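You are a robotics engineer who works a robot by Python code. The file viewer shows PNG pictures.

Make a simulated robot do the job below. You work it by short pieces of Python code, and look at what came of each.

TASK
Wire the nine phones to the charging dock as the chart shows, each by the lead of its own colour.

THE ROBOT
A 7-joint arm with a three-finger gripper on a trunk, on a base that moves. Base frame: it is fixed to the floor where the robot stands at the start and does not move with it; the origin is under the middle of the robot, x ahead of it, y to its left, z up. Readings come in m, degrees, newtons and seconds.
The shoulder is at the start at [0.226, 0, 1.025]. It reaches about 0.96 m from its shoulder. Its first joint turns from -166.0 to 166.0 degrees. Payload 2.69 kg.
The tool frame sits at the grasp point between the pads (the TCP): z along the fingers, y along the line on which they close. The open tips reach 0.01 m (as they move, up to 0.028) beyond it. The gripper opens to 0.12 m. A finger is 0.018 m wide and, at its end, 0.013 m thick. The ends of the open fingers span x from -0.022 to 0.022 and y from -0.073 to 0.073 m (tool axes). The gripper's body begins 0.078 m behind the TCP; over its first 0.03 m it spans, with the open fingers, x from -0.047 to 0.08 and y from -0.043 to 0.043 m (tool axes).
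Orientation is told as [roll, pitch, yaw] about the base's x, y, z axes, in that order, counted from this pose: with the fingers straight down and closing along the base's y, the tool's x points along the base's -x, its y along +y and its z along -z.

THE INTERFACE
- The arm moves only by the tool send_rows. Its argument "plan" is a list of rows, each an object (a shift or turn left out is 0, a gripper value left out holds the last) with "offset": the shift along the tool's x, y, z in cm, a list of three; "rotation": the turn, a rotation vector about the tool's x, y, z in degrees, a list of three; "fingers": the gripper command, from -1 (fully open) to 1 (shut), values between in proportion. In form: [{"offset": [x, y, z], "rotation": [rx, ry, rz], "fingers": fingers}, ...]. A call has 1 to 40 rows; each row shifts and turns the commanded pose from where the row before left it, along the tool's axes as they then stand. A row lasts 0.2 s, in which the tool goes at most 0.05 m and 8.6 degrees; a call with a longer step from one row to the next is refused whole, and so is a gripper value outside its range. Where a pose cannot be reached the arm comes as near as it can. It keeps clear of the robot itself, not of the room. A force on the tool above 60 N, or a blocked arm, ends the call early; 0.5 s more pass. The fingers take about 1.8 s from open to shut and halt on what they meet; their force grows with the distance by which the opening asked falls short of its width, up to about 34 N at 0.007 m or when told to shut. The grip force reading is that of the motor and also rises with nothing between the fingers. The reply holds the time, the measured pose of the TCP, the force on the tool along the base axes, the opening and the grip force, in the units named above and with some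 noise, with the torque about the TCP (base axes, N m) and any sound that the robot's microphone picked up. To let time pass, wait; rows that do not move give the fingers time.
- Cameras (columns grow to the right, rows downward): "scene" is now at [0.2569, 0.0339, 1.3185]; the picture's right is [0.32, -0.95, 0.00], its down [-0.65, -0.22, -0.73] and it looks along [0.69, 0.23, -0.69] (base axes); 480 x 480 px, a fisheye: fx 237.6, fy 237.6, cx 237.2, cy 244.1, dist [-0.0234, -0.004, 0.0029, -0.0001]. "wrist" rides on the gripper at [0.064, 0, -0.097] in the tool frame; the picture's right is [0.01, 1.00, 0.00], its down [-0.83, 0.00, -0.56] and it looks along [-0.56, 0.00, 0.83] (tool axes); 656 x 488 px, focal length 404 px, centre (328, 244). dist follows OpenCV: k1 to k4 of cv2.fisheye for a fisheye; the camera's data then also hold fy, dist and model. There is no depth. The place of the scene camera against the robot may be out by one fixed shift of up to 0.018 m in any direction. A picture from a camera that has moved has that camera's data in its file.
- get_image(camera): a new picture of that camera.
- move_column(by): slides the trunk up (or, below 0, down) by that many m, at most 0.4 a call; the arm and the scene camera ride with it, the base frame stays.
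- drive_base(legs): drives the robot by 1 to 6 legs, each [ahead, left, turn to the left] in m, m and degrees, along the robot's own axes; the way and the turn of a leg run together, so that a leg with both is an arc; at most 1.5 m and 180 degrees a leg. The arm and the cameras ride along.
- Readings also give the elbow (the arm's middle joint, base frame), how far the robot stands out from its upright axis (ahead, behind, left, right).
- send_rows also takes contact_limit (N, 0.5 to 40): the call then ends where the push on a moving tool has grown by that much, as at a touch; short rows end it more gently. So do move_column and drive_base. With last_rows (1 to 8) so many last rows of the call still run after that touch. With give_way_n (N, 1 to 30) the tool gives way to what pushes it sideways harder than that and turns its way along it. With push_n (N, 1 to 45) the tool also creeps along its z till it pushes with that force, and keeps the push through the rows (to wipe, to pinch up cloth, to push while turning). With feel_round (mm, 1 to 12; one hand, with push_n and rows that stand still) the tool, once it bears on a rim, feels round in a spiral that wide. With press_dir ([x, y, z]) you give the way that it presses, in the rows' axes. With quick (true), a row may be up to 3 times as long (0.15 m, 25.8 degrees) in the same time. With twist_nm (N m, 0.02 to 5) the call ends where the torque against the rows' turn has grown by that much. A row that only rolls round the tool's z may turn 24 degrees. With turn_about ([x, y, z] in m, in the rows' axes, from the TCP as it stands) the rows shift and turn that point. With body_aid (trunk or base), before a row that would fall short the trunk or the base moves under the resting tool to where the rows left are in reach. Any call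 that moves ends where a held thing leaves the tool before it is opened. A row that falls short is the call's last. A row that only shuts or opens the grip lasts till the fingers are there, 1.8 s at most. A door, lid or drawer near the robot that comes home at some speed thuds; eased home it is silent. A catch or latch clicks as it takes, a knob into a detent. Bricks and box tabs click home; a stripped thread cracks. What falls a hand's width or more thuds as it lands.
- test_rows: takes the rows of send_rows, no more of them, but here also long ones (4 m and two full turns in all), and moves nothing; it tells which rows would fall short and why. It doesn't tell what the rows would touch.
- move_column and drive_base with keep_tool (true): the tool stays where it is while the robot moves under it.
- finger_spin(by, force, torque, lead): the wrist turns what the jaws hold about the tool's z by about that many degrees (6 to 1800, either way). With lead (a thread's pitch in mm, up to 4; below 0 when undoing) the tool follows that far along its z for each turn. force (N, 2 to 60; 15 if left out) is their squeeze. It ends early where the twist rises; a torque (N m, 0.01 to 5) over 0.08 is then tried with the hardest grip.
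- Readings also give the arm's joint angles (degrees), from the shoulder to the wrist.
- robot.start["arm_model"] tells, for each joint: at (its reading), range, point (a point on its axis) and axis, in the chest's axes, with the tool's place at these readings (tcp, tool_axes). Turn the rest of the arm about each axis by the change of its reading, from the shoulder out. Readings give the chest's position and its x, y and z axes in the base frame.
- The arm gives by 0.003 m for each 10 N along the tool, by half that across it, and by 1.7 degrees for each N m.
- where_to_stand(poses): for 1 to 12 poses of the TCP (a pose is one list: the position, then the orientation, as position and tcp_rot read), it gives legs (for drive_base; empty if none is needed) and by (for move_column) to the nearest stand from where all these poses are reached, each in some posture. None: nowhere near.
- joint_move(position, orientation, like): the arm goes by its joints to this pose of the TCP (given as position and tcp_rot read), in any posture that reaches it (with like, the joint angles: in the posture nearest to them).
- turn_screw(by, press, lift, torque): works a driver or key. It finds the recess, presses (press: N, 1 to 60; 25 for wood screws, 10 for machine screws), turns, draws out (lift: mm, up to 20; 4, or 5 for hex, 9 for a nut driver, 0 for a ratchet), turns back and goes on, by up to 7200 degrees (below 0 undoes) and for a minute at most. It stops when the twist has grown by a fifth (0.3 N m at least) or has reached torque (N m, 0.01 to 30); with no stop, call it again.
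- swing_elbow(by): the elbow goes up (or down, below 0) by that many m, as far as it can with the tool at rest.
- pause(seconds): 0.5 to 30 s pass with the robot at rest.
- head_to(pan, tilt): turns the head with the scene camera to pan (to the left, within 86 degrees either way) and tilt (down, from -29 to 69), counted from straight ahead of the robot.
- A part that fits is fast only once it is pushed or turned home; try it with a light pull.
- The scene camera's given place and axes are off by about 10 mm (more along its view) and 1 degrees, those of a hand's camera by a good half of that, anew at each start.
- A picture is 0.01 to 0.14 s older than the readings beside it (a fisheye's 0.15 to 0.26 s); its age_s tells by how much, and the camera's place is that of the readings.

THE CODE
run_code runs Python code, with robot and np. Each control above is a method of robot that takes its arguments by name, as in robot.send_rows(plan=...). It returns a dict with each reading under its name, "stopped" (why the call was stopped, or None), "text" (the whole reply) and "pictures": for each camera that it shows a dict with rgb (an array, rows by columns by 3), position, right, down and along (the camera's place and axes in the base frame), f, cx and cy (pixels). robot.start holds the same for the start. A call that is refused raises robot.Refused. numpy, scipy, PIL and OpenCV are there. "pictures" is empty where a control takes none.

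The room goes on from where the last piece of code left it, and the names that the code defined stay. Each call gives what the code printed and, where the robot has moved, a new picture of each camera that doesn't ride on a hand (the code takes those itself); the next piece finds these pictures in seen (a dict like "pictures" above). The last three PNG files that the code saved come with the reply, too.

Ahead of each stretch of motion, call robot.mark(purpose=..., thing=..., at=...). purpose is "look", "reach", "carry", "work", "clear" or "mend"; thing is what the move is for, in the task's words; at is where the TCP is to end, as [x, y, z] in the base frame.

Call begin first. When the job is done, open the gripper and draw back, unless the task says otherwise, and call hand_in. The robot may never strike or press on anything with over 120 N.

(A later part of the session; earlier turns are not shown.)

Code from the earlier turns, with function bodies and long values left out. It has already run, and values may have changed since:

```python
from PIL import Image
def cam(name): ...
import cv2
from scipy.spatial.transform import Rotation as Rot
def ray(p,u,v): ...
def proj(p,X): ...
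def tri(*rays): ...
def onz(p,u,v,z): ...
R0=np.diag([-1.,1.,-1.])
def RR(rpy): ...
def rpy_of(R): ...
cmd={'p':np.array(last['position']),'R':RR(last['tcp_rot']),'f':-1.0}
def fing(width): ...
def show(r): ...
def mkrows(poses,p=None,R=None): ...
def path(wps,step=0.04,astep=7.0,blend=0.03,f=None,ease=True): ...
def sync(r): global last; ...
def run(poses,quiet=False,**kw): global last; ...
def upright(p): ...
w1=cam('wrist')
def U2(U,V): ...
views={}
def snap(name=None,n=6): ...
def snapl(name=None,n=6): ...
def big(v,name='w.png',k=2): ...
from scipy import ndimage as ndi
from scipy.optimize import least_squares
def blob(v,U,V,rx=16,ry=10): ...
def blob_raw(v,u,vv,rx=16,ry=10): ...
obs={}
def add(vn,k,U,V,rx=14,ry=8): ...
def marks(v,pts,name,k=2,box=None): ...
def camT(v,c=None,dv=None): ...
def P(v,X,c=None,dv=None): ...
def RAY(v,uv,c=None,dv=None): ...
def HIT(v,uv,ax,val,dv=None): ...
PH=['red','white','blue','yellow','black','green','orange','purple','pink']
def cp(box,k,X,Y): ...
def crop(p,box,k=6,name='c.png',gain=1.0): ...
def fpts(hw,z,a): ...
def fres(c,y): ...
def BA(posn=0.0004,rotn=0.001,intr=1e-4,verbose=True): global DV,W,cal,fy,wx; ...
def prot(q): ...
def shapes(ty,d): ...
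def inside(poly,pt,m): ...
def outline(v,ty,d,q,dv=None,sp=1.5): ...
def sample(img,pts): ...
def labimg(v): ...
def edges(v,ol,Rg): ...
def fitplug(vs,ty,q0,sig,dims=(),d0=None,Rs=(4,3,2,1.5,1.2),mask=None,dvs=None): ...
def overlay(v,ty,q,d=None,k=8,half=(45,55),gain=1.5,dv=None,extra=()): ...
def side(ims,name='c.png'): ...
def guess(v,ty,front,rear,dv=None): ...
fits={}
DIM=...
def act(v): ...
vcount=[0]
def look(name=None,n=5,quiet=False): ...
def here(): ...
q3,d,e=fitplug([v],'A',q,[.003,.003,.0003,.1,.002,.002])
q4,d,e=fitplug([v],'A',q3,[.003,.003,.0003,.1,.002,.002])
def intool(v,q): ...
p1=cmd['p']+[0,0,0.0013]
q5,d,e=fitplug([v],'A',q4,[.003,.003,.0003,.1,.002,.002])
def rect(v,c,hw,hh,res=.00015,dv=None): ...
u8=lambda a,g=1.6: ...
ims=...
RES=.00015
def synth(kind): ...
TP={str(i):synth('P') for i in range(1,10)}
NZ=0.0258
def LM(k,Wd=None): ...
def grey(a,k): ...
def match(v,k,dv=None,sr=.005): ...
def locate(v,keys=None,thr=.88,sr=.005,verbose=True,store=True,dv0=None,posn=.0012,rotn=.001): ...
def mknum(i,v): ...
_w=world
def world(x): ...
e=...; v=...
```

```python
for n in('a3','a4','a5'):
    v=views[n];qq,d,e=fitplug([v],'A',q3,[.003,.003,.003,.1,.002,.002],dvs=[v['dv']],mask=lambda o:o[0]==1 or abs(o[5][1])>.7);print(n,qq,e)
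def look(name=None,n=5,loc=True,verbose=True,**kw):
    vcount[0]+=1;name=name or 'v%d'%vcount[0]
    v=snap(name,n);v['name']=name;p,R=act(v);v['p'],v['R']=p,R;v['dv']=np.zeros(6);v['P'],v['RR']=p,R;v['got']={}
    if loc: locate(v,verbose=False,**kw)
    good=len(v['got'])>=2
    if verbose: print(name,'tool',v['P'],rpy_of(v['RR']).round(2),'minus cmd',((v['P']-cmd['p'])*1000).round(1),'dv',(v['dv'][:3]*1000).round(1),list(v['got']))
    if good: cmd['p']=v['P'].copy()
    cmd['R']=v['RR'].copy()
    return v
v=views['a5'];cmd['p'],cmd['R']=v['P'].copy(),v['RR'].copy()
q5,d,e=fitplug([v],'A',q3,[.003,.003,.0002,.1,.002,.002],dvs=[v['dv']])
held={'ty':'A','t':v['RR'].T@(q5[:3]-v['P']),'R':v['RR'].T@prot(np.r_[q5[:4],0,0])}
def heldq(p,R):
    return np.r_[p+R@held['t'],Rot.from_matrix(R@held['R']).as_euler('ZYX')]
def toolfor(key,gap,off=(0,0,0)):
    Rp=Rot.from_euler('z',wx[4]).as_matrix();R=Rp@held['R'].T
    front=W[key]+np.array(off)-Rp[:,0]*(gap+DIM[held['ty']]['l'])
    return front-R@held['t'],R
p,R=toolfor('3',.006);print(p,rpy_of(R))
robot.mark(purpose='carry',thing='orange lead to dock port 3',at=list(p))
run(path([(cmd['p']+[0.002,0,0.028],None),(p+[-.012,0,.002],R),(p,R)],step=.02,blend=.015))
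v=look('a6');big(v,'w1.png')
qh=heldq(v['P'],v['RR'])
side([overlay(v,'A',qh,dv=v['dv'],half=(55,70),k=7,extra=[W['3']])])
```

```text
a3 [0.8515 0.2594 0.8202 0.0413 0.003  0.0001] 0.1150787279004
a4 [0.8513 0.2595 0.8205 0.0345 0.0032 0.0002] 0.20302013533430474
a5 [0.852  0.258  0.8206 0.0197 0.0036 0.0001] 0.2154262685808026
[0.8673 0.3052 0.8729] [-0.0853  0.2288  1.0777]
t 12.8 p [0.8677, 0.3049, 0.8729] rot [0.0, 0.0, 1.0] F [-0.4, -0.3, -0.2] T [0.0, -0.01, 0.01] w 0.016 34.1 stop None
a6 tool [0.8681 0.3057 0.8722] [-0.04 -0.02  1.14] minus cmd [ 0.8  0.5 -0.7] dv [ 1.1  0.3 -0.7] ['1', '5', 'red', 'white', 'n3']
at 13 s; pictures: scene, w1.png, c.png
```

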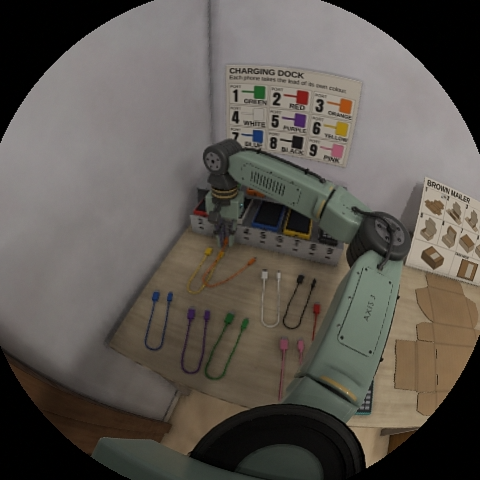

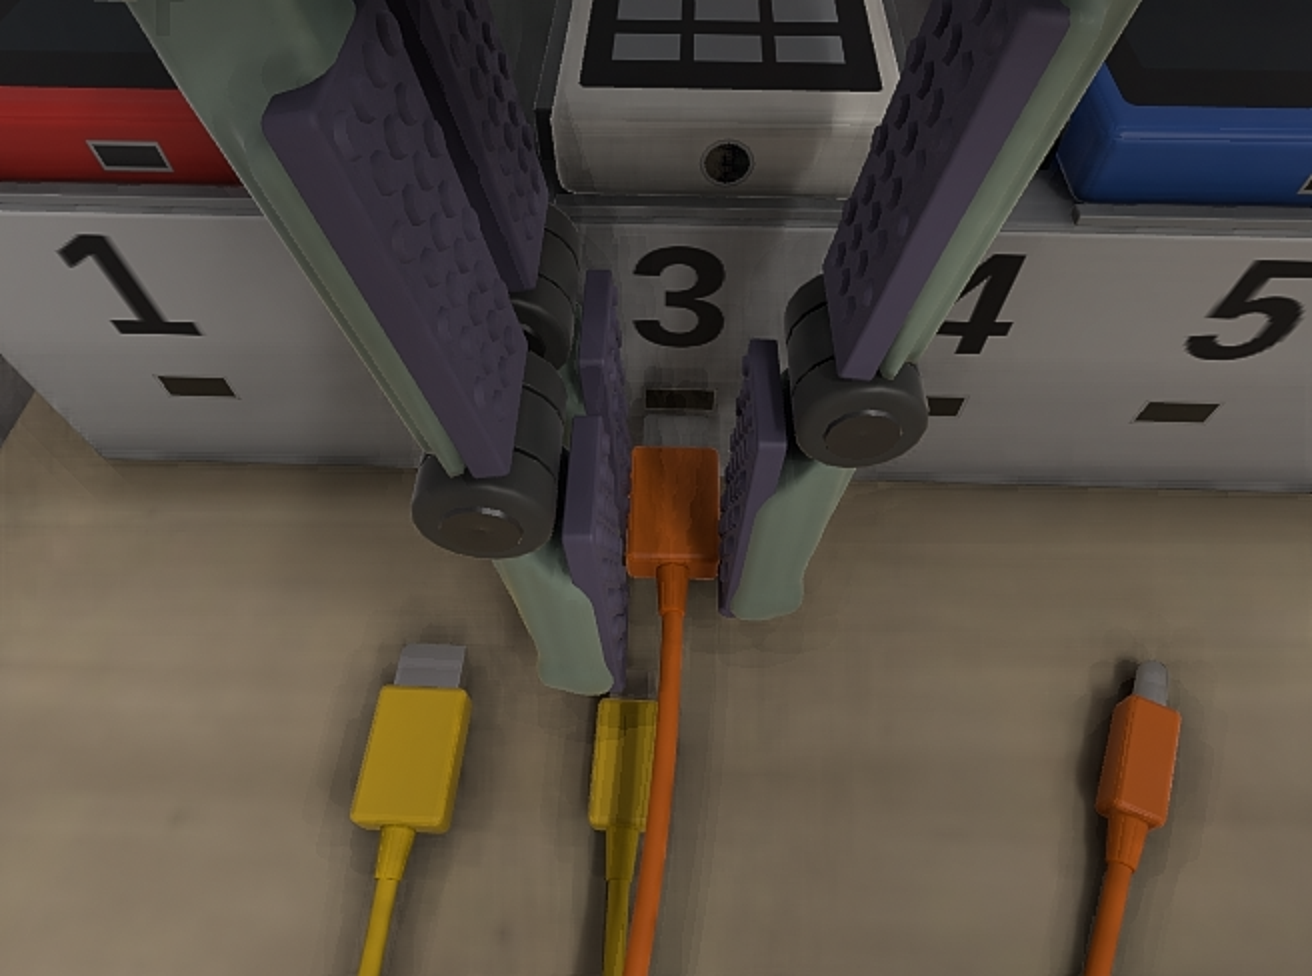

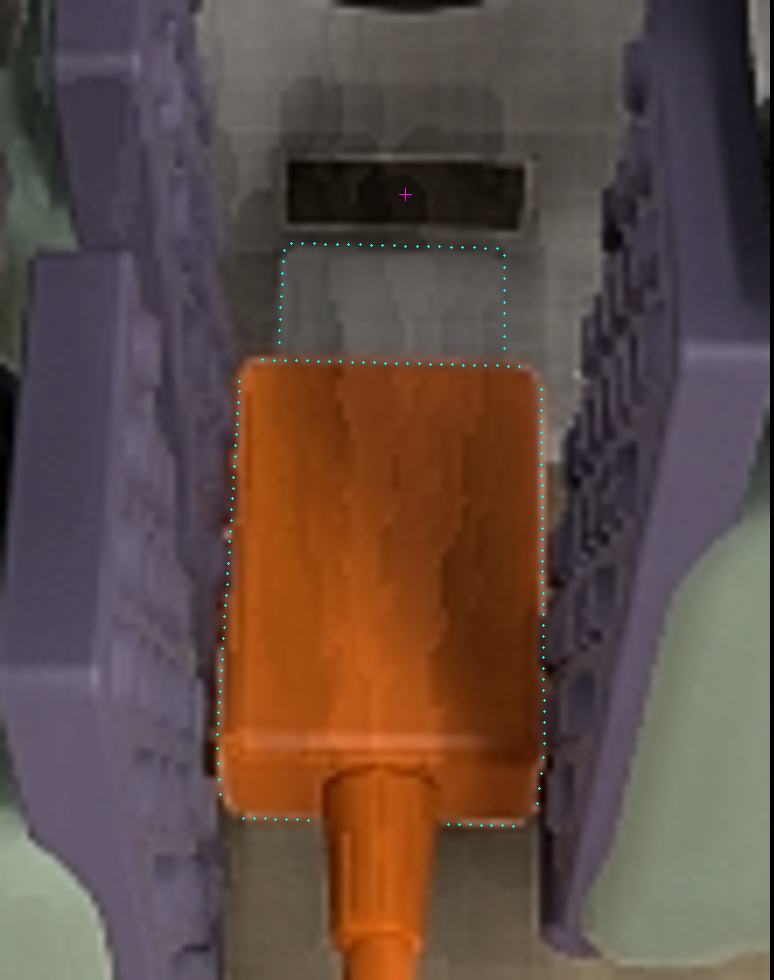

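```python
def tiperr(v,key):
    q=heldq(v['P'],v['RR']);tip=q[:3]+prot(q)[:,0]*DIM[held['ty']]['l'];e=(tip-W[key])*1000
    print('tip - socket mm',e.round(2),'plug ypr',np.degrees(q[3:]).round(2));return e
def ov(v,key,name='c.png',gain=2.0):
    side([overlay(v,held['ty'],heldq(v['P'],v['RR']),dv=v['dv'],half=(50,62),k=7,extra=[W[key]],gain=gain)],name)
tiperr(v,'3')
p,R=toolfor('3',.0015)
robot.mark(purpose='work',thing='orange lead into dock port 3',at=list(toolfor('3',-.0088)[0]))
run(path([(p,R)],step=.003),contact_limit=4)
v=look();tiperr(v,'3');ov(v,'3')
```

```text
tip - socket mm [-5.04  0.53 -0.59] plug ypr [ 0.21 -0.25  0.05]
t 13.7 p [0.872, 0.3035, 0.8749] rot [-0.1, 0.4, 0.9] F [-0.6, 0.2, -0.5] T [-0.01, 0.01, -0.01] w 0.016 34.2 stop None
v5 tool [0.8721 0.305  0.8738] [-0.08  0.42  0.98] minus cmd [ 0.3 -0.3  0.9] dv [ 0.5  0.1 -0.6] ['1', '5', 'red', 'white', 'n3']
tip - socket mm [-1.28 -0.32  0.82] plug ypr [ 0.05  0.19 -0.  ]
at 14 s; pictures: scene, c.png
```

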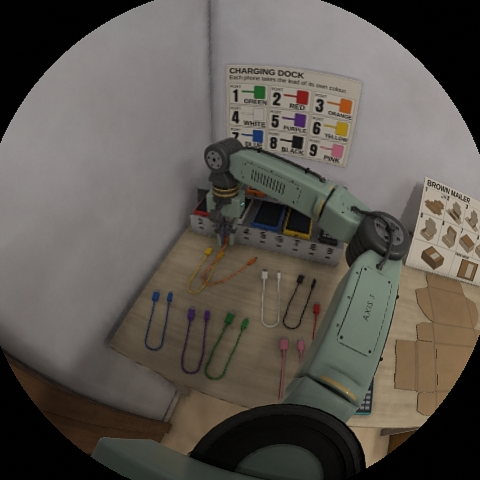

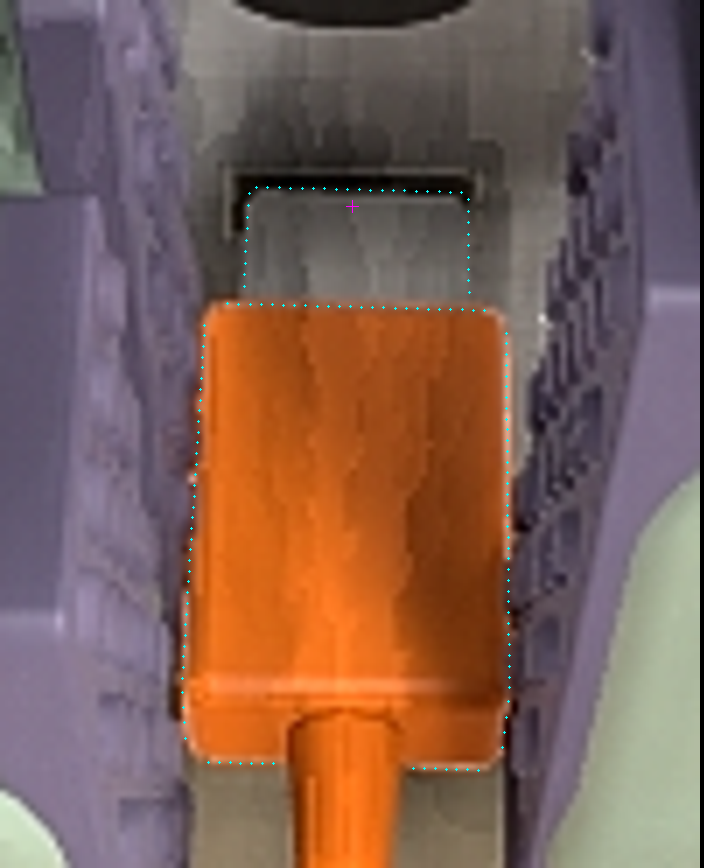

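```python
r=robot.pause(seconds=0.5);last=r;show(r)
v=look();tiperr(v,'3')
```

```text
t 14.2 p [0.8721, 0.3035, 0.8747] rot [-0.1, 0.4, 0.9] F [0.0, -0.2, 0.0] T [-0.02, -0.04, 0.0] w 0.016 33.8 stop None
v6 tool [0.8722 0.3049 0.8737] [-0.11  0.43  0.98] minus cmd [ 0.1 -0.  -0.1] dv [ 0.4  0.1 -0.6] ['1', '5', 'red', 'white', 'n3']
tip - socket mm [-1.15 -0.35  0.68] plug ypr [ 0.05  0.2  -0.02]
at 14 s; pictures: scene
```

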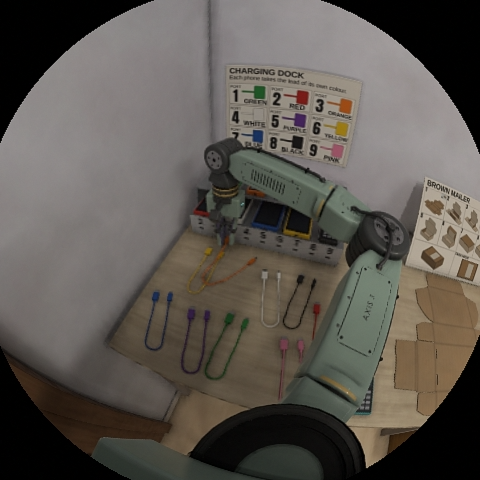

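```python
p,R=toolfor('3',.001);R=cmd['R']
ps=[(p,R,None)]+[(p+[x,0,0],R,None) for x in(.002,.004,.006,.008,.0105)]
r=run(ps,contact_limit=10);print(r['text'])
v=look();tiperr(v,'3');ov(v,'3')
```

```text
t 16.3 p [0.8775, 0.3056, 0.8734] rot [-0.1, 0.8, 1.1] F [-2.3, -1.1, -0.4] T [-0.02, 0.05, 0.02] w 0.016 33.7 stop stopped in row 6: the force on the tool changed by as much as was asked; the commanded pose now lies on the row's line, as far along as the tool got
clock: 16.3
position: [0.8775, 0.3056, 0.8734]
tcp_rot: [-0.1, 0.8, 1.1]
ft_force: [-2.3, -1.1, -0.4]
wrist_torque: [-0.02, 0.05, 0.02]
grip_width: 0.016
grasp_force: 33.7
joint angles: [21.5, 95.6, -83.5, 91.8, 96.4, -96.7, 69.9]
elbow: [0.7306, -0.0224, 1.0653]
joints allow a turn about the tool's z of: [100.0, -240.0]
trunk travel left (down, up): [-0.604, 0.009]
robot x, y, heading: [0.1607, 0.0787, 0.2]
stands out: [0.768, 0.306, 0.306, 0.306]
chest position: [0.2843, 0.0784, 1.0273]
chest axes: [[1.0, 0.0001, 0.0], [-0.0001, 1.0, 0.0], [0.0, 0.0, 1.0]]
head pan, tilt: [18.6, 43.5]
stopped in row 6: the force on the tool changed by as much as was asked; the commanded pose now lies on the row's line, as far along as the tool got
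v7 tool [0.8777 0.3055 0.8724] [-0.14  0.69  1.08] minus cmd [ 0.2 -0.1 -1. ] dv [-0.1  0.3 -1. ] ['1', '5', 'red', 'white', 'n3']
tip - socket mm [ 4.21  0.23 -0.7 ] plug ypr [ 0.15  0.46 -0.06]
at 16 s; pictures: scene, c.png
```

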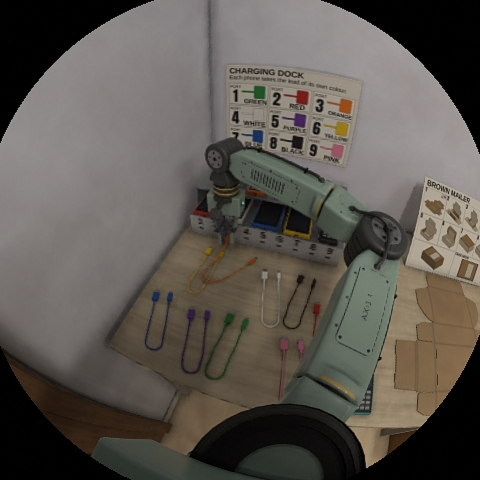

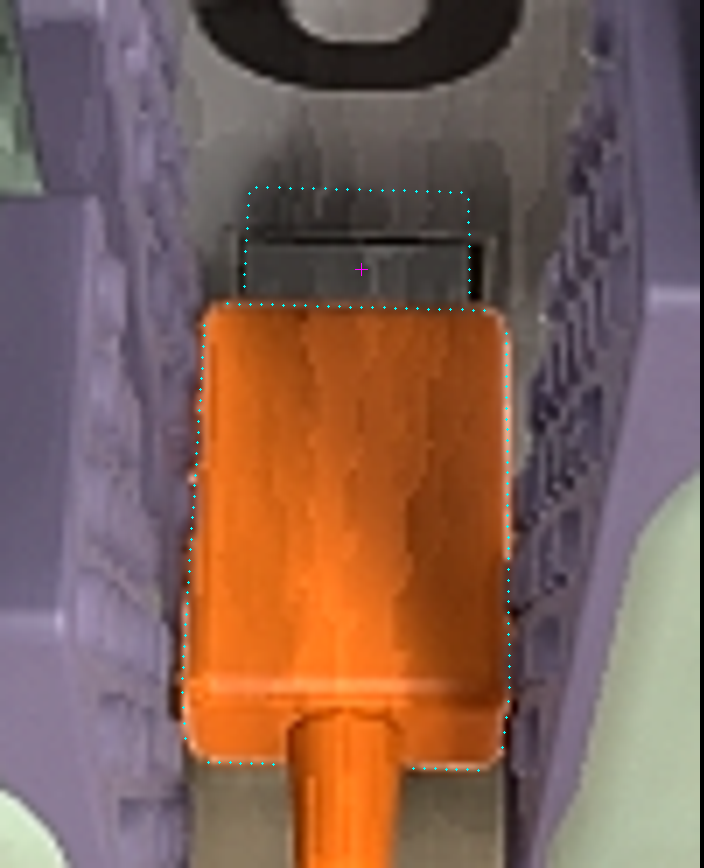

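```python
p=cmd['p']+[0,0,.0003];R=cmd['R']
ps=[(p+[x,0,0],R,None) for x in(.002,.004,.006,.0075,.009,.009,.009)]
r=run(ps,contact_limit=22);print(r['text'])
v=look();tiperr(v,'3');ov(v,'3')
```

```text
t 17.9 p [0.8815, 0.3061, 0.8735] rot [-0.3, 1.4, 1.2] F [-12.9, -3.3, -0.2] T [-0.06, 0.33, -0.1] w 0.016 33.1 stop None
clock: 17.9
position: [0.8815, 0.3061, 0.8735]
tcp_rot: [-0.3, 1.4, 1.2]
ft_force: [-12.9, -3.3, -0.2]
mean force: [-13.74, -3.65, -0.22]
wrist_torque: [-0.06, 0.33, -0.1]
grip_width: 0.016
grasp_force: 33.1
joint angles: [20.7, 95.4, -83.5, 89.8, 96.6, -97.3, 68.7]
elbow: [0.7335, -0.0174, 1.0636]
joints allow a turn about the tool's z of: [100.0, -240.0]
trunk travel left (down, up): [-0.604, 0.009]
robot x, y, heading: [0.1606, 0.0786, 0.2]
stands out: [0.777, 0.306, 0.306, 0.306]
chest position: [0.2841, 0.0783, 1.0278]
chest axes: [[1.0, 0.0001, 0.0008], [-0.0001, 1.0, 0.0002], [-0.0008, -0.0002, 1.0]]
head pan, tilt: [18.6, 43.5]
heard: snap
v8 tool [0.883  0.3056 0.8727] [-0.42  1.41  1.1 ] minus cmd [-3.7  0.2 -0. ] dv [ 1.9  0.8 -1.3] ['1', '4', '5', 'red', 'white', 'n1']
tip - socket mm [ 9.15  0.27 -0.82] plug ypr [ 0.17  1.18 -0.35]
at 18 s; pictures: scene, c.png
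```

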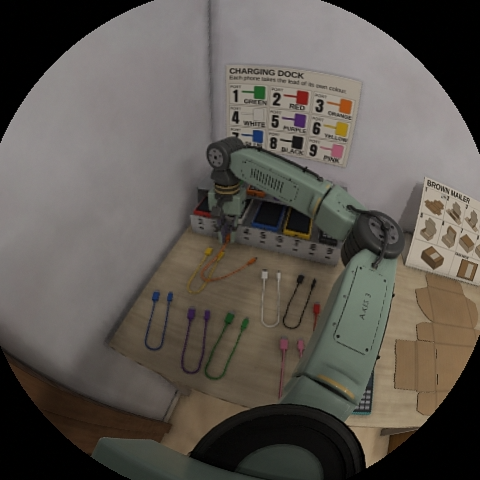

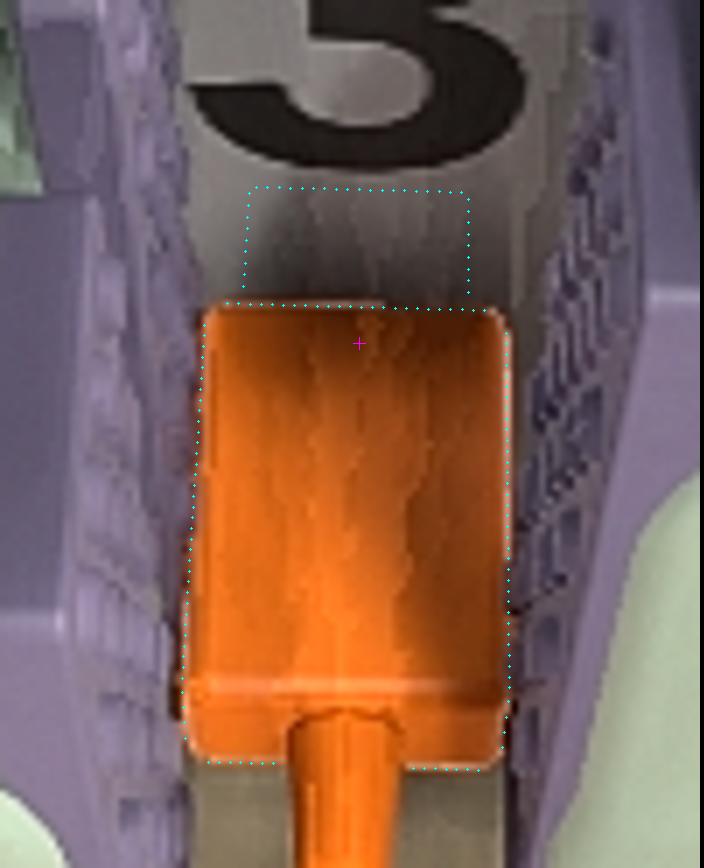

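```python
p=cmd['p'].copy();R=cmd['R']
ps=[(p+[-x,0,0],R,None) for x in(.0025,.0046,.0046,.0046)]
r=run(ps);print(r.get('mean force'))
v=look();tiperr(v,'3')
```

```text
t 18.7 p [0.8813, 0.306, 0.8732] rot [-0.4, 0.8, 1.0] F [-3.4, -0.6, -0.6] T [-0.04, 0.09, -0.07] w 0.016 34.0 stop None
[-3.7, -1.58, -0.51]
v9 tool [0.8827 0.3056 0.8724] [-0.32  0.81  1.01] minus cmd [ 4.4 -0.  -0.3] dv [ 0.4  1.2 -0.2] ['1', '4', '5', 'red', 'white', 'n1']
tip - socket mm [ 9.19  0.27 -0.77] plug ypr [ 0.08  0.58 -0.24]
at 19 s; pictures: scene
```

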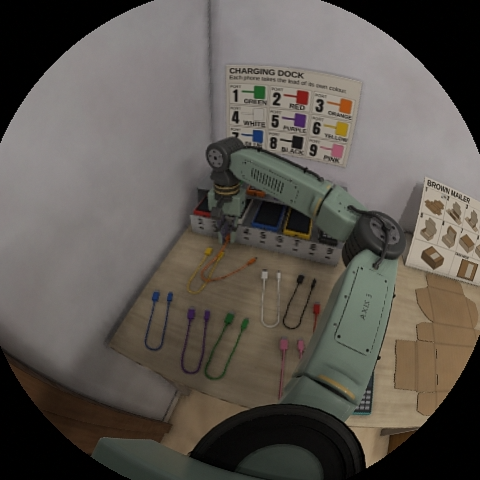

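```python
p=cmd['p'].copy();R=cmd['R']
ps=[(p+[-x,0,0],R,None) for x in(.002,.003,.003,.003)]
r=run(ps);print(r.get('mean force'))
v=look();tiperr(v,'3')
```

```text
t 19.6 p [0.8826, 0.3056, 0.8742] rot [-0.2, 0.2, 1.0] F [4.8, -1.5, 0.1] T [-0.02, -0.1, -0.04] w 0.016 33.7 stop None
[5.15, -0.2, -0.22]
v10 tool [0.8824 0.3056 0.8722] [-0.19  0.18  0.96] minus cmd [ 2.7 -0.1 -0.3] dv [ 0.3  0.8 -1.2] ['1', '4', '5', 'red', 'white', 'n1', 'n3']
tip - socket mm [ 9.16  0.26 -0.7 ] plug ypr [ 0.03 -0.05 -0.11]
at 20 s; pictures: scene
```

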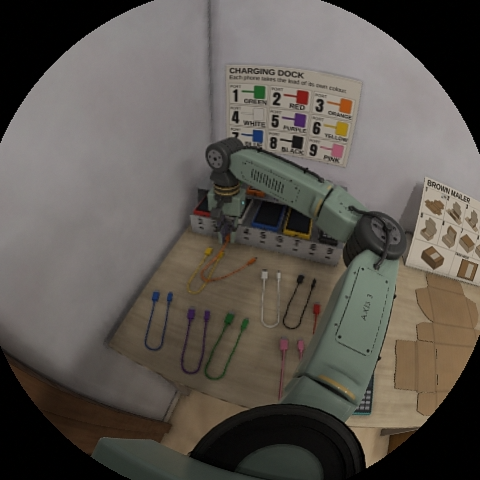

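```python
ZAX={'A':.821,'C':.8205,'B':.821}
OPEN={'A':.030,'C':.026,'B':.023}
BACK=0.0232
SGT=np.array([.004,.004,.0002,.15,.002,.002])
def grip_pose(q,z):
    g=q[:3]-BACK*np.array([np.cos(q[3]),np.sin(q[3]),0]);return np.array([g[0],g[1],z]),RR([0,0,np.degrees(q[3])])
def hover_wps(q,z=.859,zh=.880):
    g,R=grip_pose(q,z);return [(g+[0,0,zh-z],R),(g,R)]
def release(nexttype,thing,wps,up=.024,step=.035,back=.004):
    robot.mark(purpose='clear',thing=thing,at=[float(x) for x in cmd['p']+[-back,0,up]])
    run([(cmd['p'],cmd['R'],fing(DIM[held['ty']]['W']+.011))],quiet=True)
    return [(cmd['p']+[-back,0,up],None)]+wps
def goto(wps,f=None,step=.035,blend=.02,fdelay=0,astep=7.5,**kw):
    ps=path(wps,step=step,blend=blend,f=f,astep=astep)
    ps=[(p,R,None if i<fdelay else f_) for i,(p,R,f_) in enumerate(ps)]
    t=robot.test_rows(plan=mkrows(ps[:40]))['text']
    if 'every row is in reach' not in t: raise RuntimeError(t)
    while ps:
        r=run(ps[:40],**kw);ps=ps[40:]
        if r['stopped']: break
    return r
def seeplug(ty,q,gain=1.6,Rs=(6,4,3,2,1.5,1.2)):
    v=look();qq,d,e=fitplug([v],ty,q,SGT,dvs=[v['dv']],Rs=Rs)
    print('plug',qq,'yaw',round(np.degrees(qq[3]),1),'res',round(e,2),'moved',((qq-q)[:3]*1000).round(1))
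    big(v,'w1.png');side([overlay(v,ty,qq,dv=v['dv'],k=7,gain=gain)]);return v,qq
qw,d,e=fitplug([views['a5']],'A',fits['whA'][0],SGT,dvs=[views['a5']['dv']]);print(qw,e)
wps=release('A','orange lead',hover_wps(qw))
robot.mark(purpose='reach',thing='white lead, dock plug',at=list(grip_pose(qw,.848)[0]))
goto(wps,f=fing(OPEN['A']))
v,qw=seeplug('A',qw)
```

```text
[ 0.8197  0.1778  0.8209  0.2119 -0.0006  0.0012] 0.19306699048877546
t 22.8 p [0.7936, 0.1735, 0.8591] rot [0.4, 0.2, 12.3] F [1.1, 0.4, 0.6] T [0.0, 0.01, 0.0] w 0.0303 0.1 stop None
v11 tool [0.7948 0.173  0.8591] [ 0.41  0.27 12.16] minus cmd [-2.1  0.1  0.1] dv [ 0.6  0.4 -0.7] ['2', '5', '6']
plug [0.8197 0.1783 0.8212 0.2125 0.0006 0.0011] yaw 12.2 res 0.18 moved [0.  0.4 0.4]
at 23 s; pictures: scene, w1.png, c.png
```

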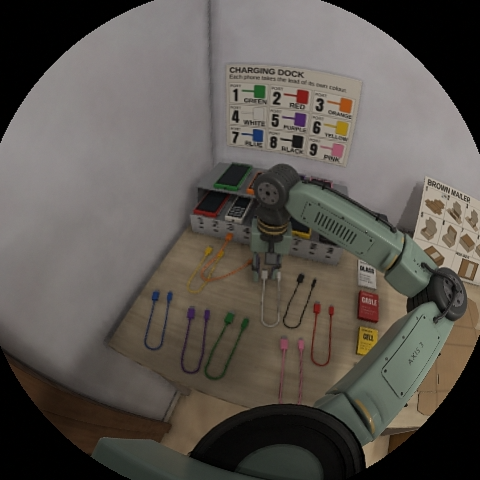

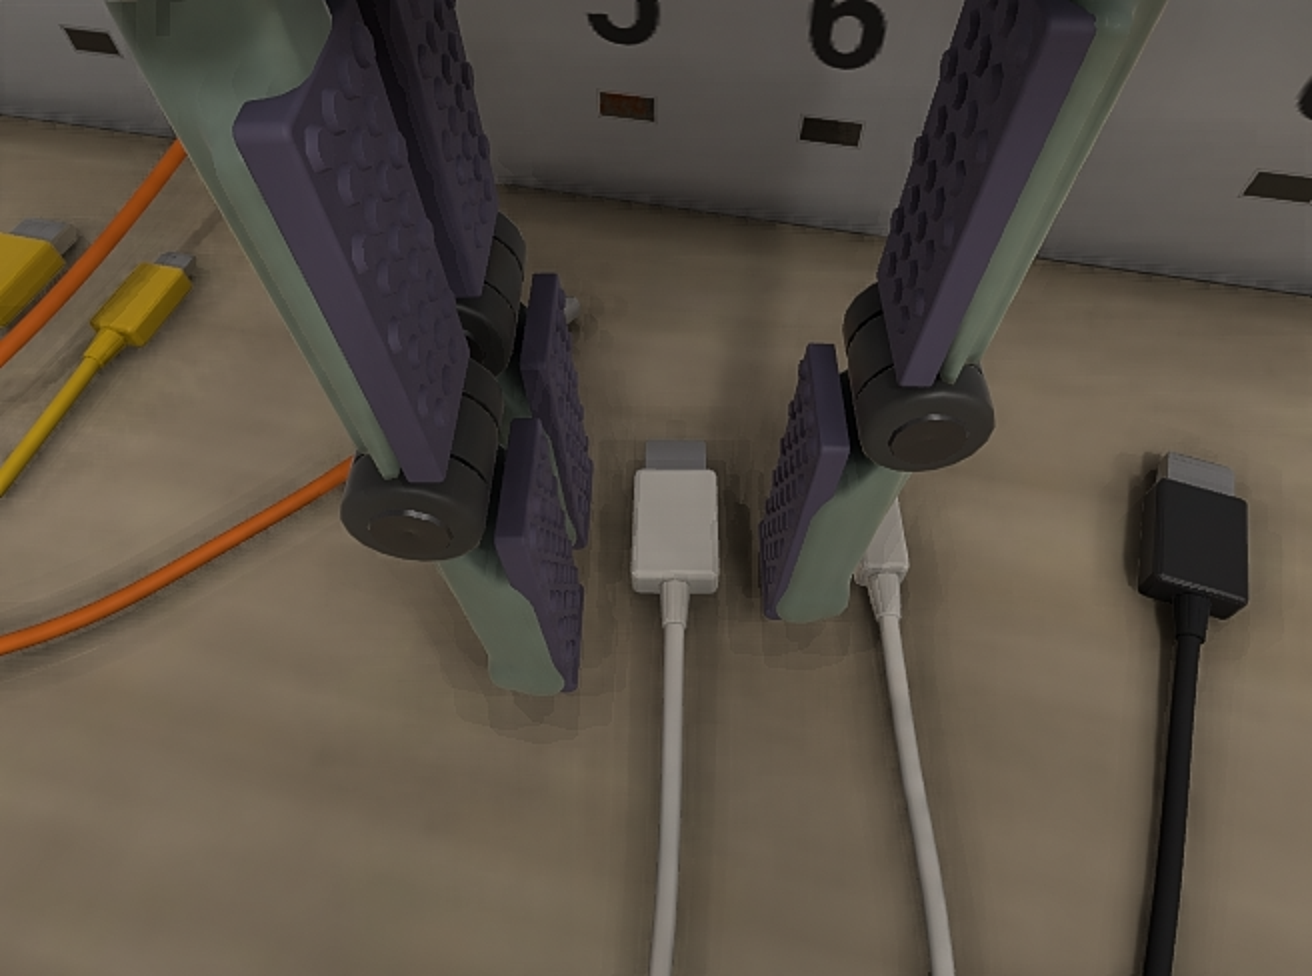

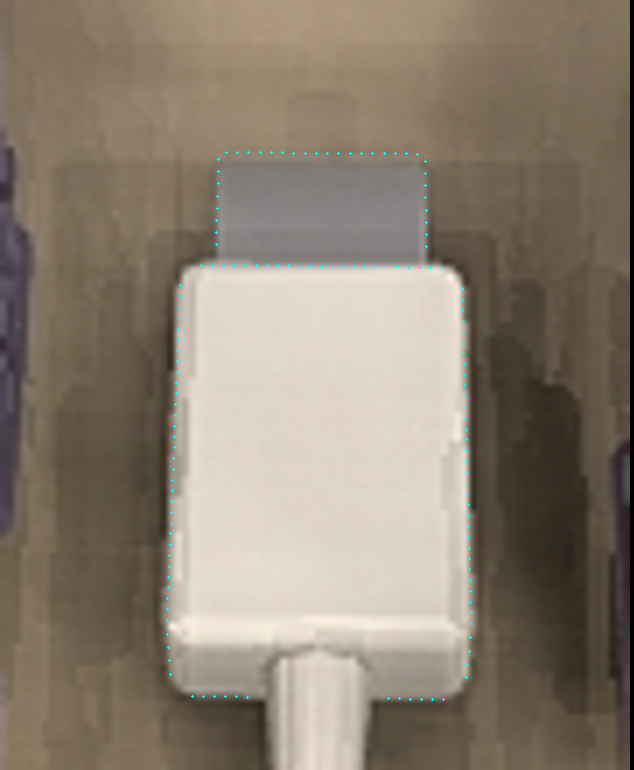

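```python
def grab(ty,q,z=.848,gain=1.6):
    global held
    g,R=grip_pose(q,z)
    ps=path([(g+[0,0,.004],R),(g,R)],step=.005,blend=.002)
    r=run(ps,contact_limit=3.5)
    if r['stopped']:
        cmd['p'],cmd['R']=g.copy(),R
        print('touched at reading z',r['position'][2])
        if r['position'][2]>z+.003: print('EARLY TOUCH');big(look(),'w1.png');return None
        run([(g+[0,0,.0005],R,None),(g+[0,0,.0005],R,1.0)])
    else: run([(g,R,1.0)])
    return inhand(ty,q,gain)
def inhand(ty,q,gain=1.6):
    global held
    v=look();q0=q.copy();q0[2]+=.0005
    yw=np.radians(rpy_of(v['RR'])[2]);n=np.array([-np.sin(yw),np.cos(yw),0]);q0[:3]-=n*((q0[:3]-v['P'])@n);q0[3]=yw-.01
    qq,d,e=fitplug([v],ty,q0,[.002,.002,.0004,.05,.002,.002],dvs=[v['dv']])
    held={'ty':ty,'t':v['RR'].T@(qq[:3]-v['P']),'R':v['RR'].T@prot(np.r_[qq[:4],0,0])}
    print('gripped',qq,'shift mm',((qq-q)[:3]*1000).round(2),'in tool',held['t'],'yaw',round(np.degrees(qq[3]-yw),2),'res',round(e,2),'w',last['grip_width'])
    big(v,'w1.png');side([overlay(v,ty,qq,dv=v['dv'],k=7,gain=gain)]);return v
v=grab('A',qw)
```

```text
t 24.0 p [0.796, 0.1748, 0.8484] rot [-0.1, 0.2, 12.2] F [0.4, 0.1, 0.4] T [0.0, -0.02, 0.0] w 0.0303 0.1 stop None
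t 25.0 p [0.7961, 0.1748, 0.8484] rot [-0.1, -0.1, 12.2] F [0.1, 0.0, -0.1] T [-0.03, -0.02, -0.02] w 0.0159 33.6 stop None
v12 tool [0.7962 0.1741 0.8479] [-0.1  -0.04 12.2 ] minus cmd [-0.8  0.7 -0.1] dv [-0.1 -0.3 -0.5] ['5', '6']
gripped [0.8192 0.1789 0.8217 0.2072 0.002  0.0012] shift mm [-0.53  0.67  0.48] in tool [-0.0235 -0.0001  0.0262] yaw -0.33 res 0.34 w 0.0159
at 25 s; pictures: scene, w1.png, c.png
```

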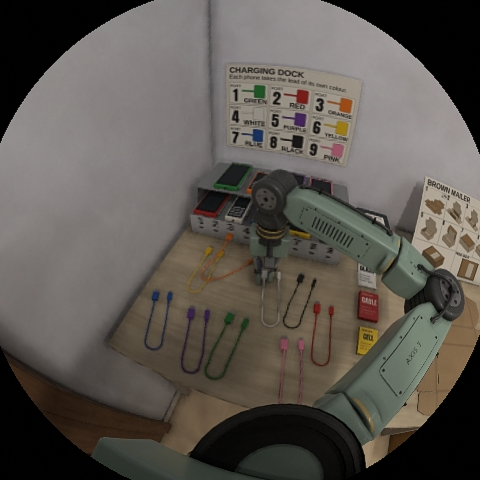

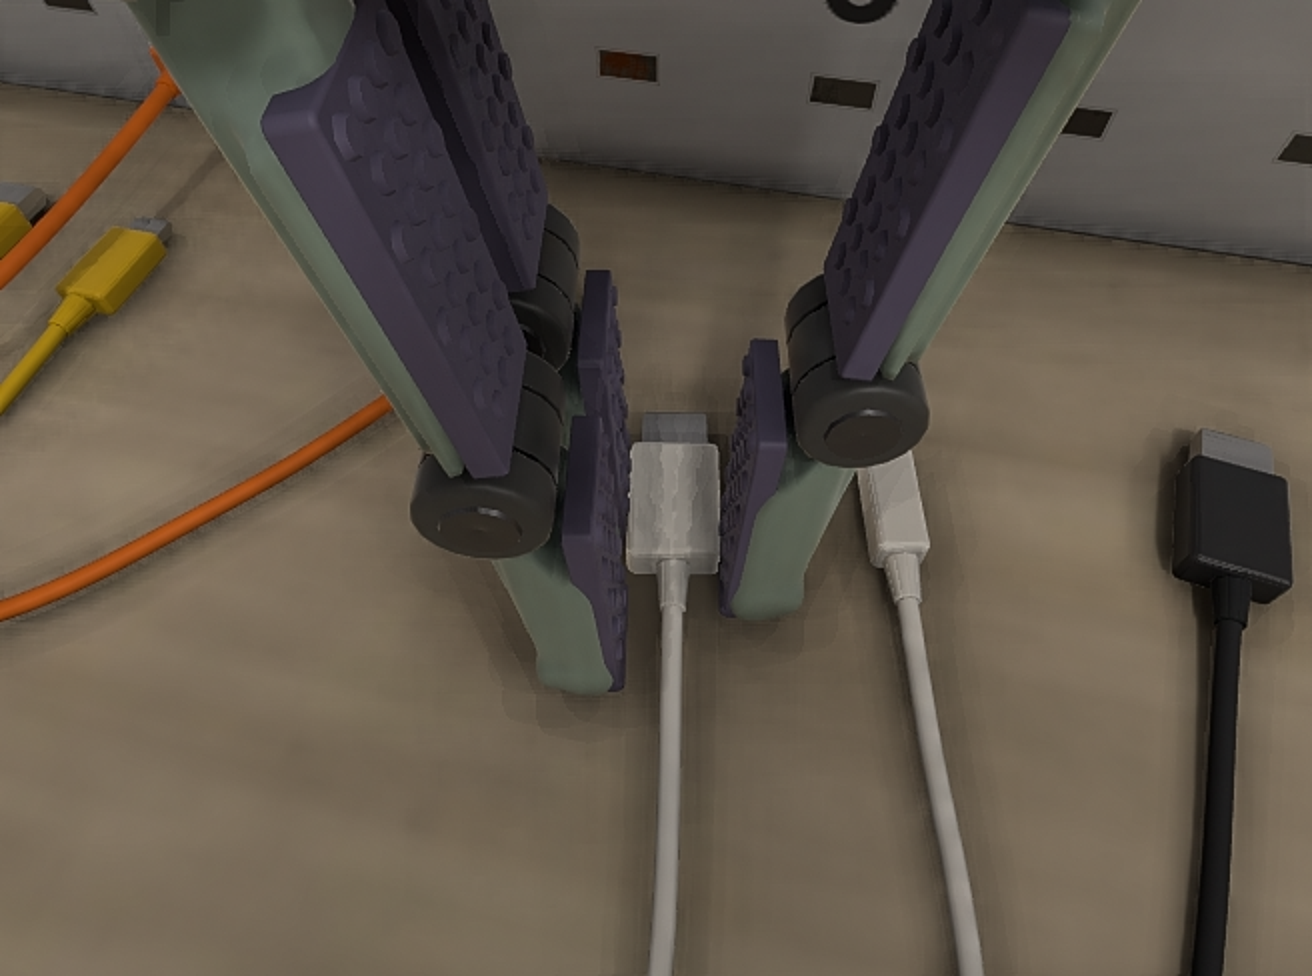

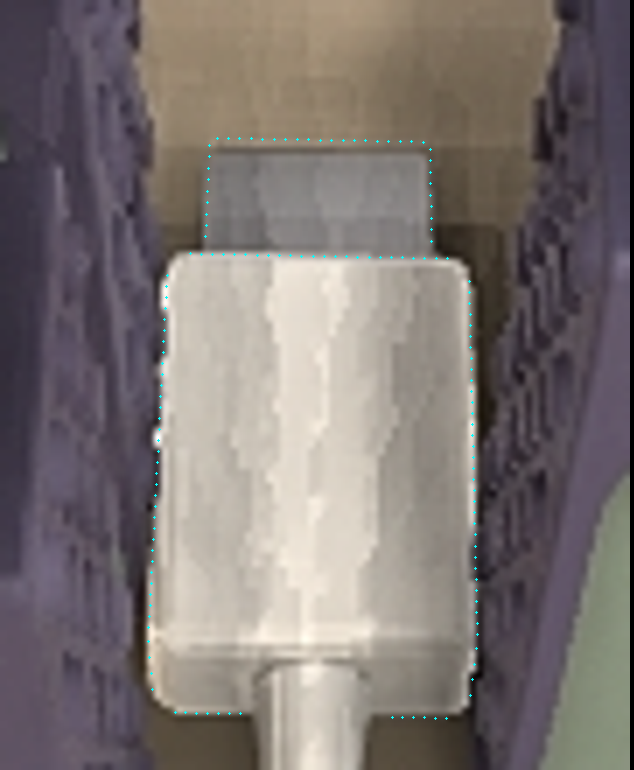

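```python
def recheck(v,upd=True):
    """refit the held plug along its viewing ray only (lateral and fore-aft in the picture)"""
    q=heldq(v['P'],v['RR']);qq,d,e=fitplug([v],held['ty'],q,[.002,.002,.00005,.05,.001,.001],dvs=[v['dv']],Rs=(3,2,1.5,1.2),mask=lambda o:o[0]==0)
    print('in-hand shift mm',((qq-q)[:3]*1000).round(2),'yaw',round(np.degrees(qq[3]-q[3]),2),'res',round(e,2));return qq
def carry(key,thing,via,gap=.004,step=.03,blend=.025,gain=2.0,lead=.014):
    p,R=toolfor(key,gap)
    robot.mark(purpose='carry',thing=thing,at=[float(x) for x in p])
    ps=path(via+[(p+[-lead,0,.001],R),(p,R)],step=step,blend=blend,astep=7.5)
    ps=ps+[ps[-1]]
    t=robot.test_rows(plan=mkrows(ps[:40]))['text']
    if 'every row is in reach' not in t: raise RuntimeError(t)
    while ps:
        r=run(ps[:40]);ps=ps[40:]
        if r['stopped']: print(r['text']);break
    v=look();tiperr(v,key);recheck(v);big(v,'w1.png');ov(v,key,gain=gain);return v
v=carry('4','white lead to dock port 4',[(cmd['p']+[.005,.003,.026],None)])
```

```text
t 26.8 p [0.8689, 0.2558, 0.8734] rot [-0.1, -0.1, 0.6] F [-0.1, -1.0, 0.7] T [-0.01, 0.01, 0.01] w 0.0159 33.7 stop None
v13 tool [0.8692 0.2571 0.8713] [-0.14 -0.18  0.62] minus cmd [ 0.4 -0.1 -0.6] dv [-0.1  0.9 -1.1] ['2', '4', '6', 'n2']
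tip - socket mm [-3.58 -0.03 -0.56] plug ypr [ 0.3  -0.14 -0.04]
in-hand shift mm [ 0.09 -0.21  0.  ] yaw -0.6 res 0.25
at 27 s; pictures: scene, w1.png, c.png
```

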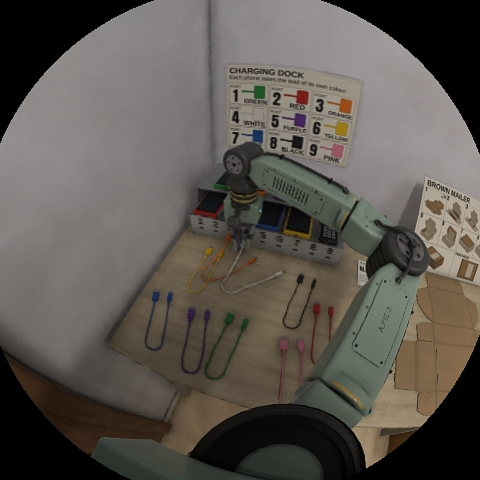

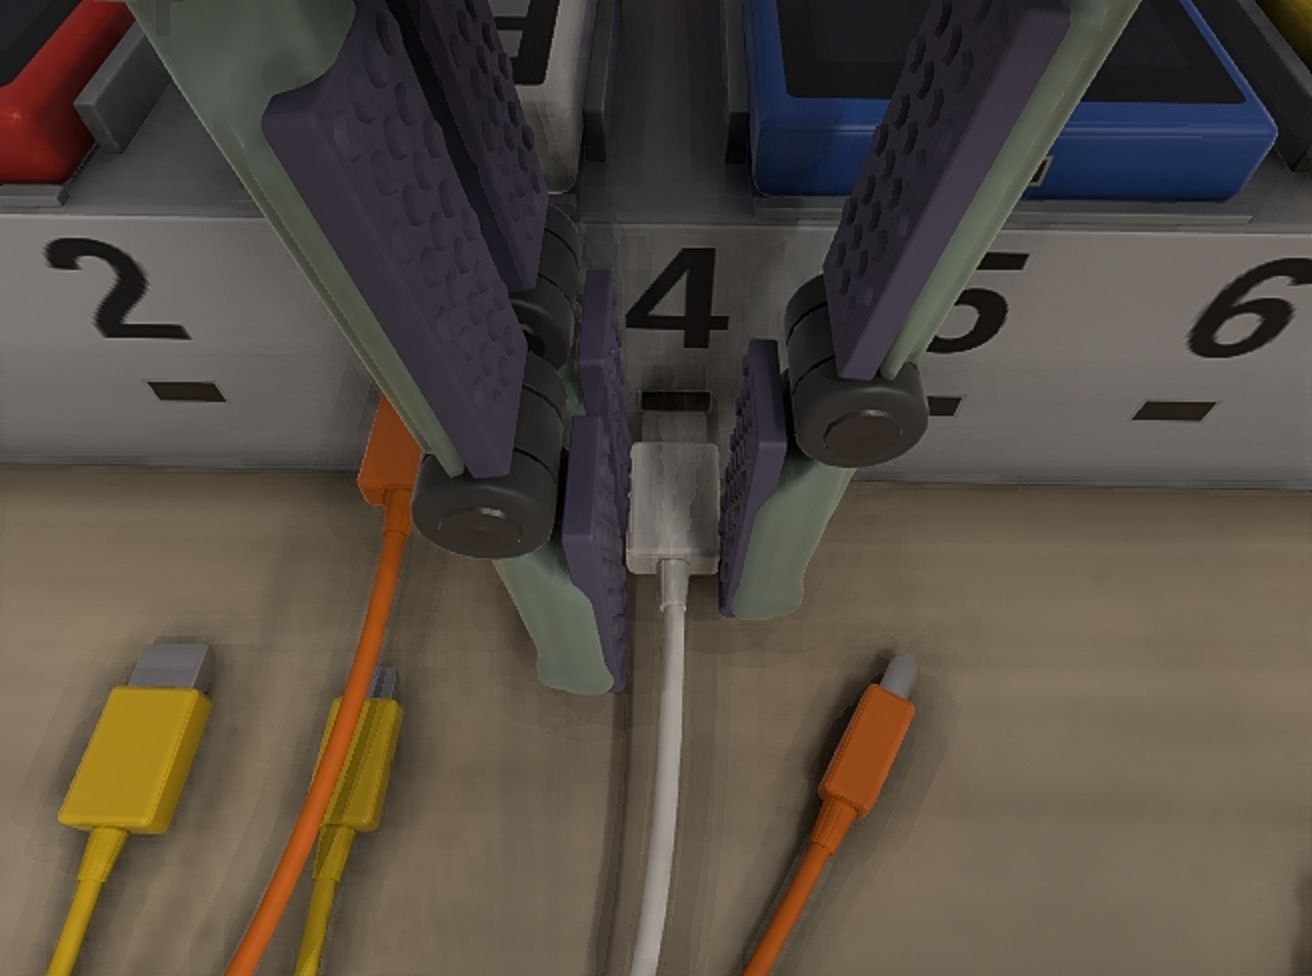

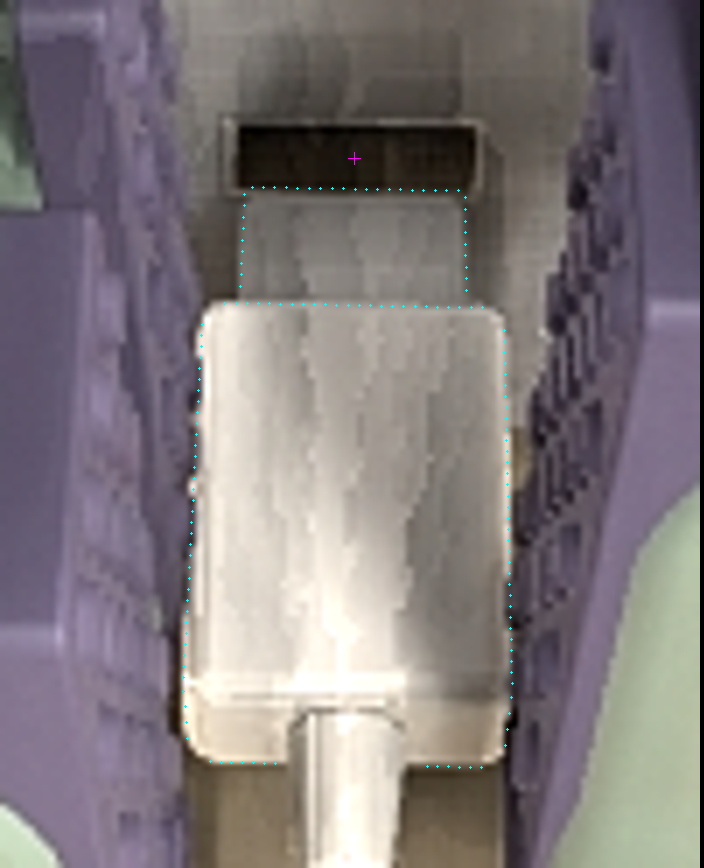

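```python
def heard(r): return [l for l in r['text'].split('\n') if l.startswith('heard')]
def enter(key,thing,e,k=.7,depth=.0035,lim=6):
    robot.mark(purpose='work',thing=thing,at=[float(x) for x in toolfor(key,-DIM[held['ty']]['l'])[0]])
    p=cmd['p']-k*np.array([0,e[1],e[2]])/1000;R=cmd['R'];gap=-e[0]/1000
    xs=[min(.001,gap/2)]+list(np.linspace(min(.001,gap/2),gap+depth,4)[1:])
    r=run([(p+[x,0,0],R,None) for x in xs],contact_limit=lim);print(heard(r))
    v=look();e=tiperr(v,key);return v,e,r
def press(key,e,F=14,lim=22):
    l=DIM[held['ty']]['l'];F0=-last['ft_force'][0];d=l-e[0]/1000+(F-max(F0,0))/2500
    p=cmd['p'].copy();R=cmd['R'];n=max(2,int(np.ceil(d/.0028)))
    r=run([(p+[x,0,0],R,None) for x in list(np.linspace(0,d,n+1)[1:])+[d]],contact_limit=lim);print(heard(r),r.get('mean force'))
    v=look();e=tiperr(v,key);return v,e,r
def pull(key,F=3.5):
    F0=-last['ft_force'][0];d=(F0+F)/2500;p=cmd['p'].copy();R=cmd['R']
    r=run([(p-[x,0,0],R,None) for x in(d/2,d,d,d)]);print(heard(r),r.get('mean force'))
    v=look();e=tiperr(v,key);return v,e,r
def plugin(key,thing,v,F=14,k=.7,gain=2.0,depth=.0035,lim=6):
    e=tiperr(v,key)
    v,e,r=enter(key,thing,e,k,depth,lim)
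    if e[0]>1.3:
        v,e,r=press(key,e,F)
        if any('snap' in h or 'click' in h for h in heard(r)) and e[0]>DIM[held['ty']]['l']*1000-1.2: v,e,r=pull(key);print('HOME')
    ov(v,key,gain=gain);return v,e
v,e=plugin('4','white lead into dock port 4',v)
```

```text
tip - socket mm [-3.58 -0.03 -0.56] plug ypr [ 0.3  -0.14 -0.04]
t 27.9 p [0.8743, 0.2561, 0.8738] rot [-0.1, 0.0, 0.7] F [-3.9, 1.0, 0.4] T [0.03, 0.1, 0.03] w 0.0159 34.0 stop None
[]
v14 tool [0.8742 0.2565 0.872 ] [-0.11  0.05  0.65] minus cmd [-2.1 -0.6  0.3] dv [ 1.  1. -0.] ['2', '6', 'n2']
tip - socket mm [ 1.28 -0.61  0.  ] plug ypr [ 0.32  0.1  -0.01]
at 28 s; pictures: scene, c.png
```

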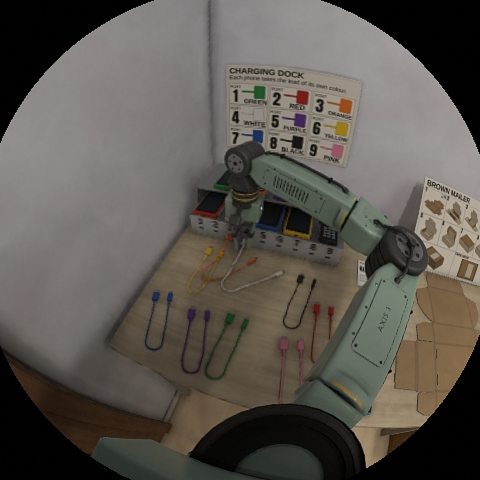

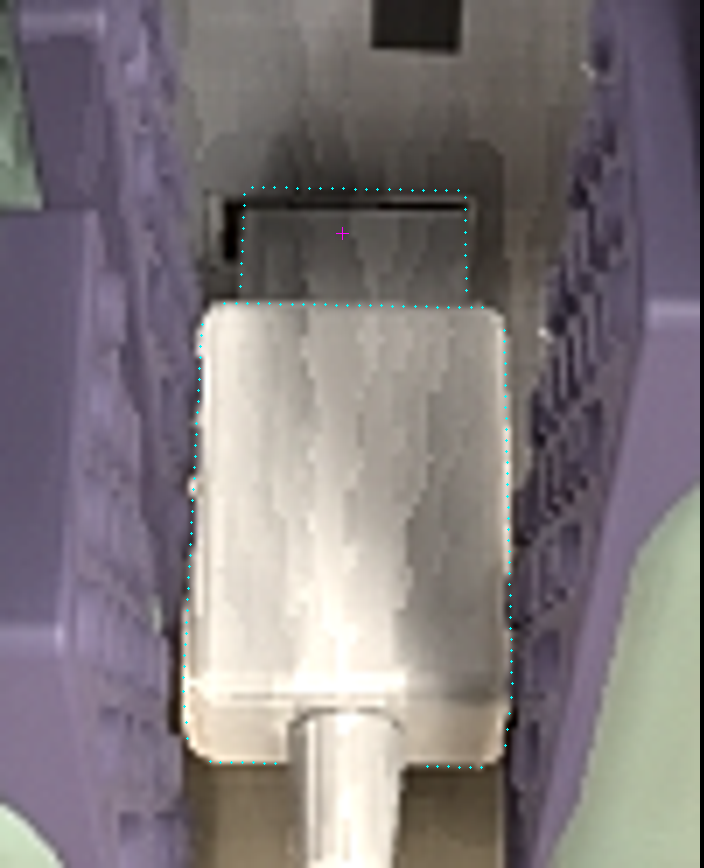

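```python
def press(key,e,F=14,lim=22,k=.8,dz=0):
    l=DIM[held['ty']]['l'];F0=-last['ft_force'][0];d=l-e[0]/1000+(F-max(F0,0))/2500
    p=cmd['p']+[0,-k*e[1]/1000,dz];R=cmd['R'];n=max(2,int(np.ceil(d/.0028)))
    r=run([(p+[x,0,0],R,None) for x in list(np.linspace(0,d,n+1)[1:])+[d]],contact_limit=lim);print(heard(r),r.get('mean force'))
    v=look();e=tiperr(v,key);return v,e,r
def home(key,e,F=14,gain=2.0,**kw):
    v,e,r=press(key,e,F,**kw)
    if heard(r) and e[0]>DIM[held['ty']]['l']*1000-1.2: v,e,r=pull(key);print('HOME')
    ov(v,key,gain=gain);return v,e
v,e=home('4',e)
```

```text
t 29.3 p [0.8824, 0.2581, 0.8739] rot [-0.2, 0.8, 0.8] F [-13.9, -2.0, -1.2] T [-0.05, 0.37, -0.06] w 0.0159 34.5 stop None
['heard: snap'] None
v15 tool [0.8822 0.2575 0.8723] [-0.25  0.8   0.76] minus cmd [-3.5  0.5  0.2] dv [ 0.8  0.8 -0.6] ['2', '5', '6', 'blue']
tip - socket mm [ 8.99  0.41 -0.19] plug ypr [ 0.43  0.84 -0.16]
t 30.2 p [0.8819, 0.258, 0.8734] rot [-0.1, -0.2, 0.7] F [3.4, 1.4, -3.0] T [0.01, -0.01, 0.04] w 0.0159 34.7 stop None
[] [2.33, 0.48, -3.31]
v16 tool [0.8818 0.2574 0.8718] [-0.05 -0.24  0.72] minus cmd [ 6.5 -0.1 -0.4] dv [ 0.1 -0.4 -1.1] ['2', '5', '6']
tip - socket mm [ 8.98  0.4  -0.05] plug ypr [ 0.39 -0.19  0.05]
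HOME
at 30 s; pictures: scene, c.png
```

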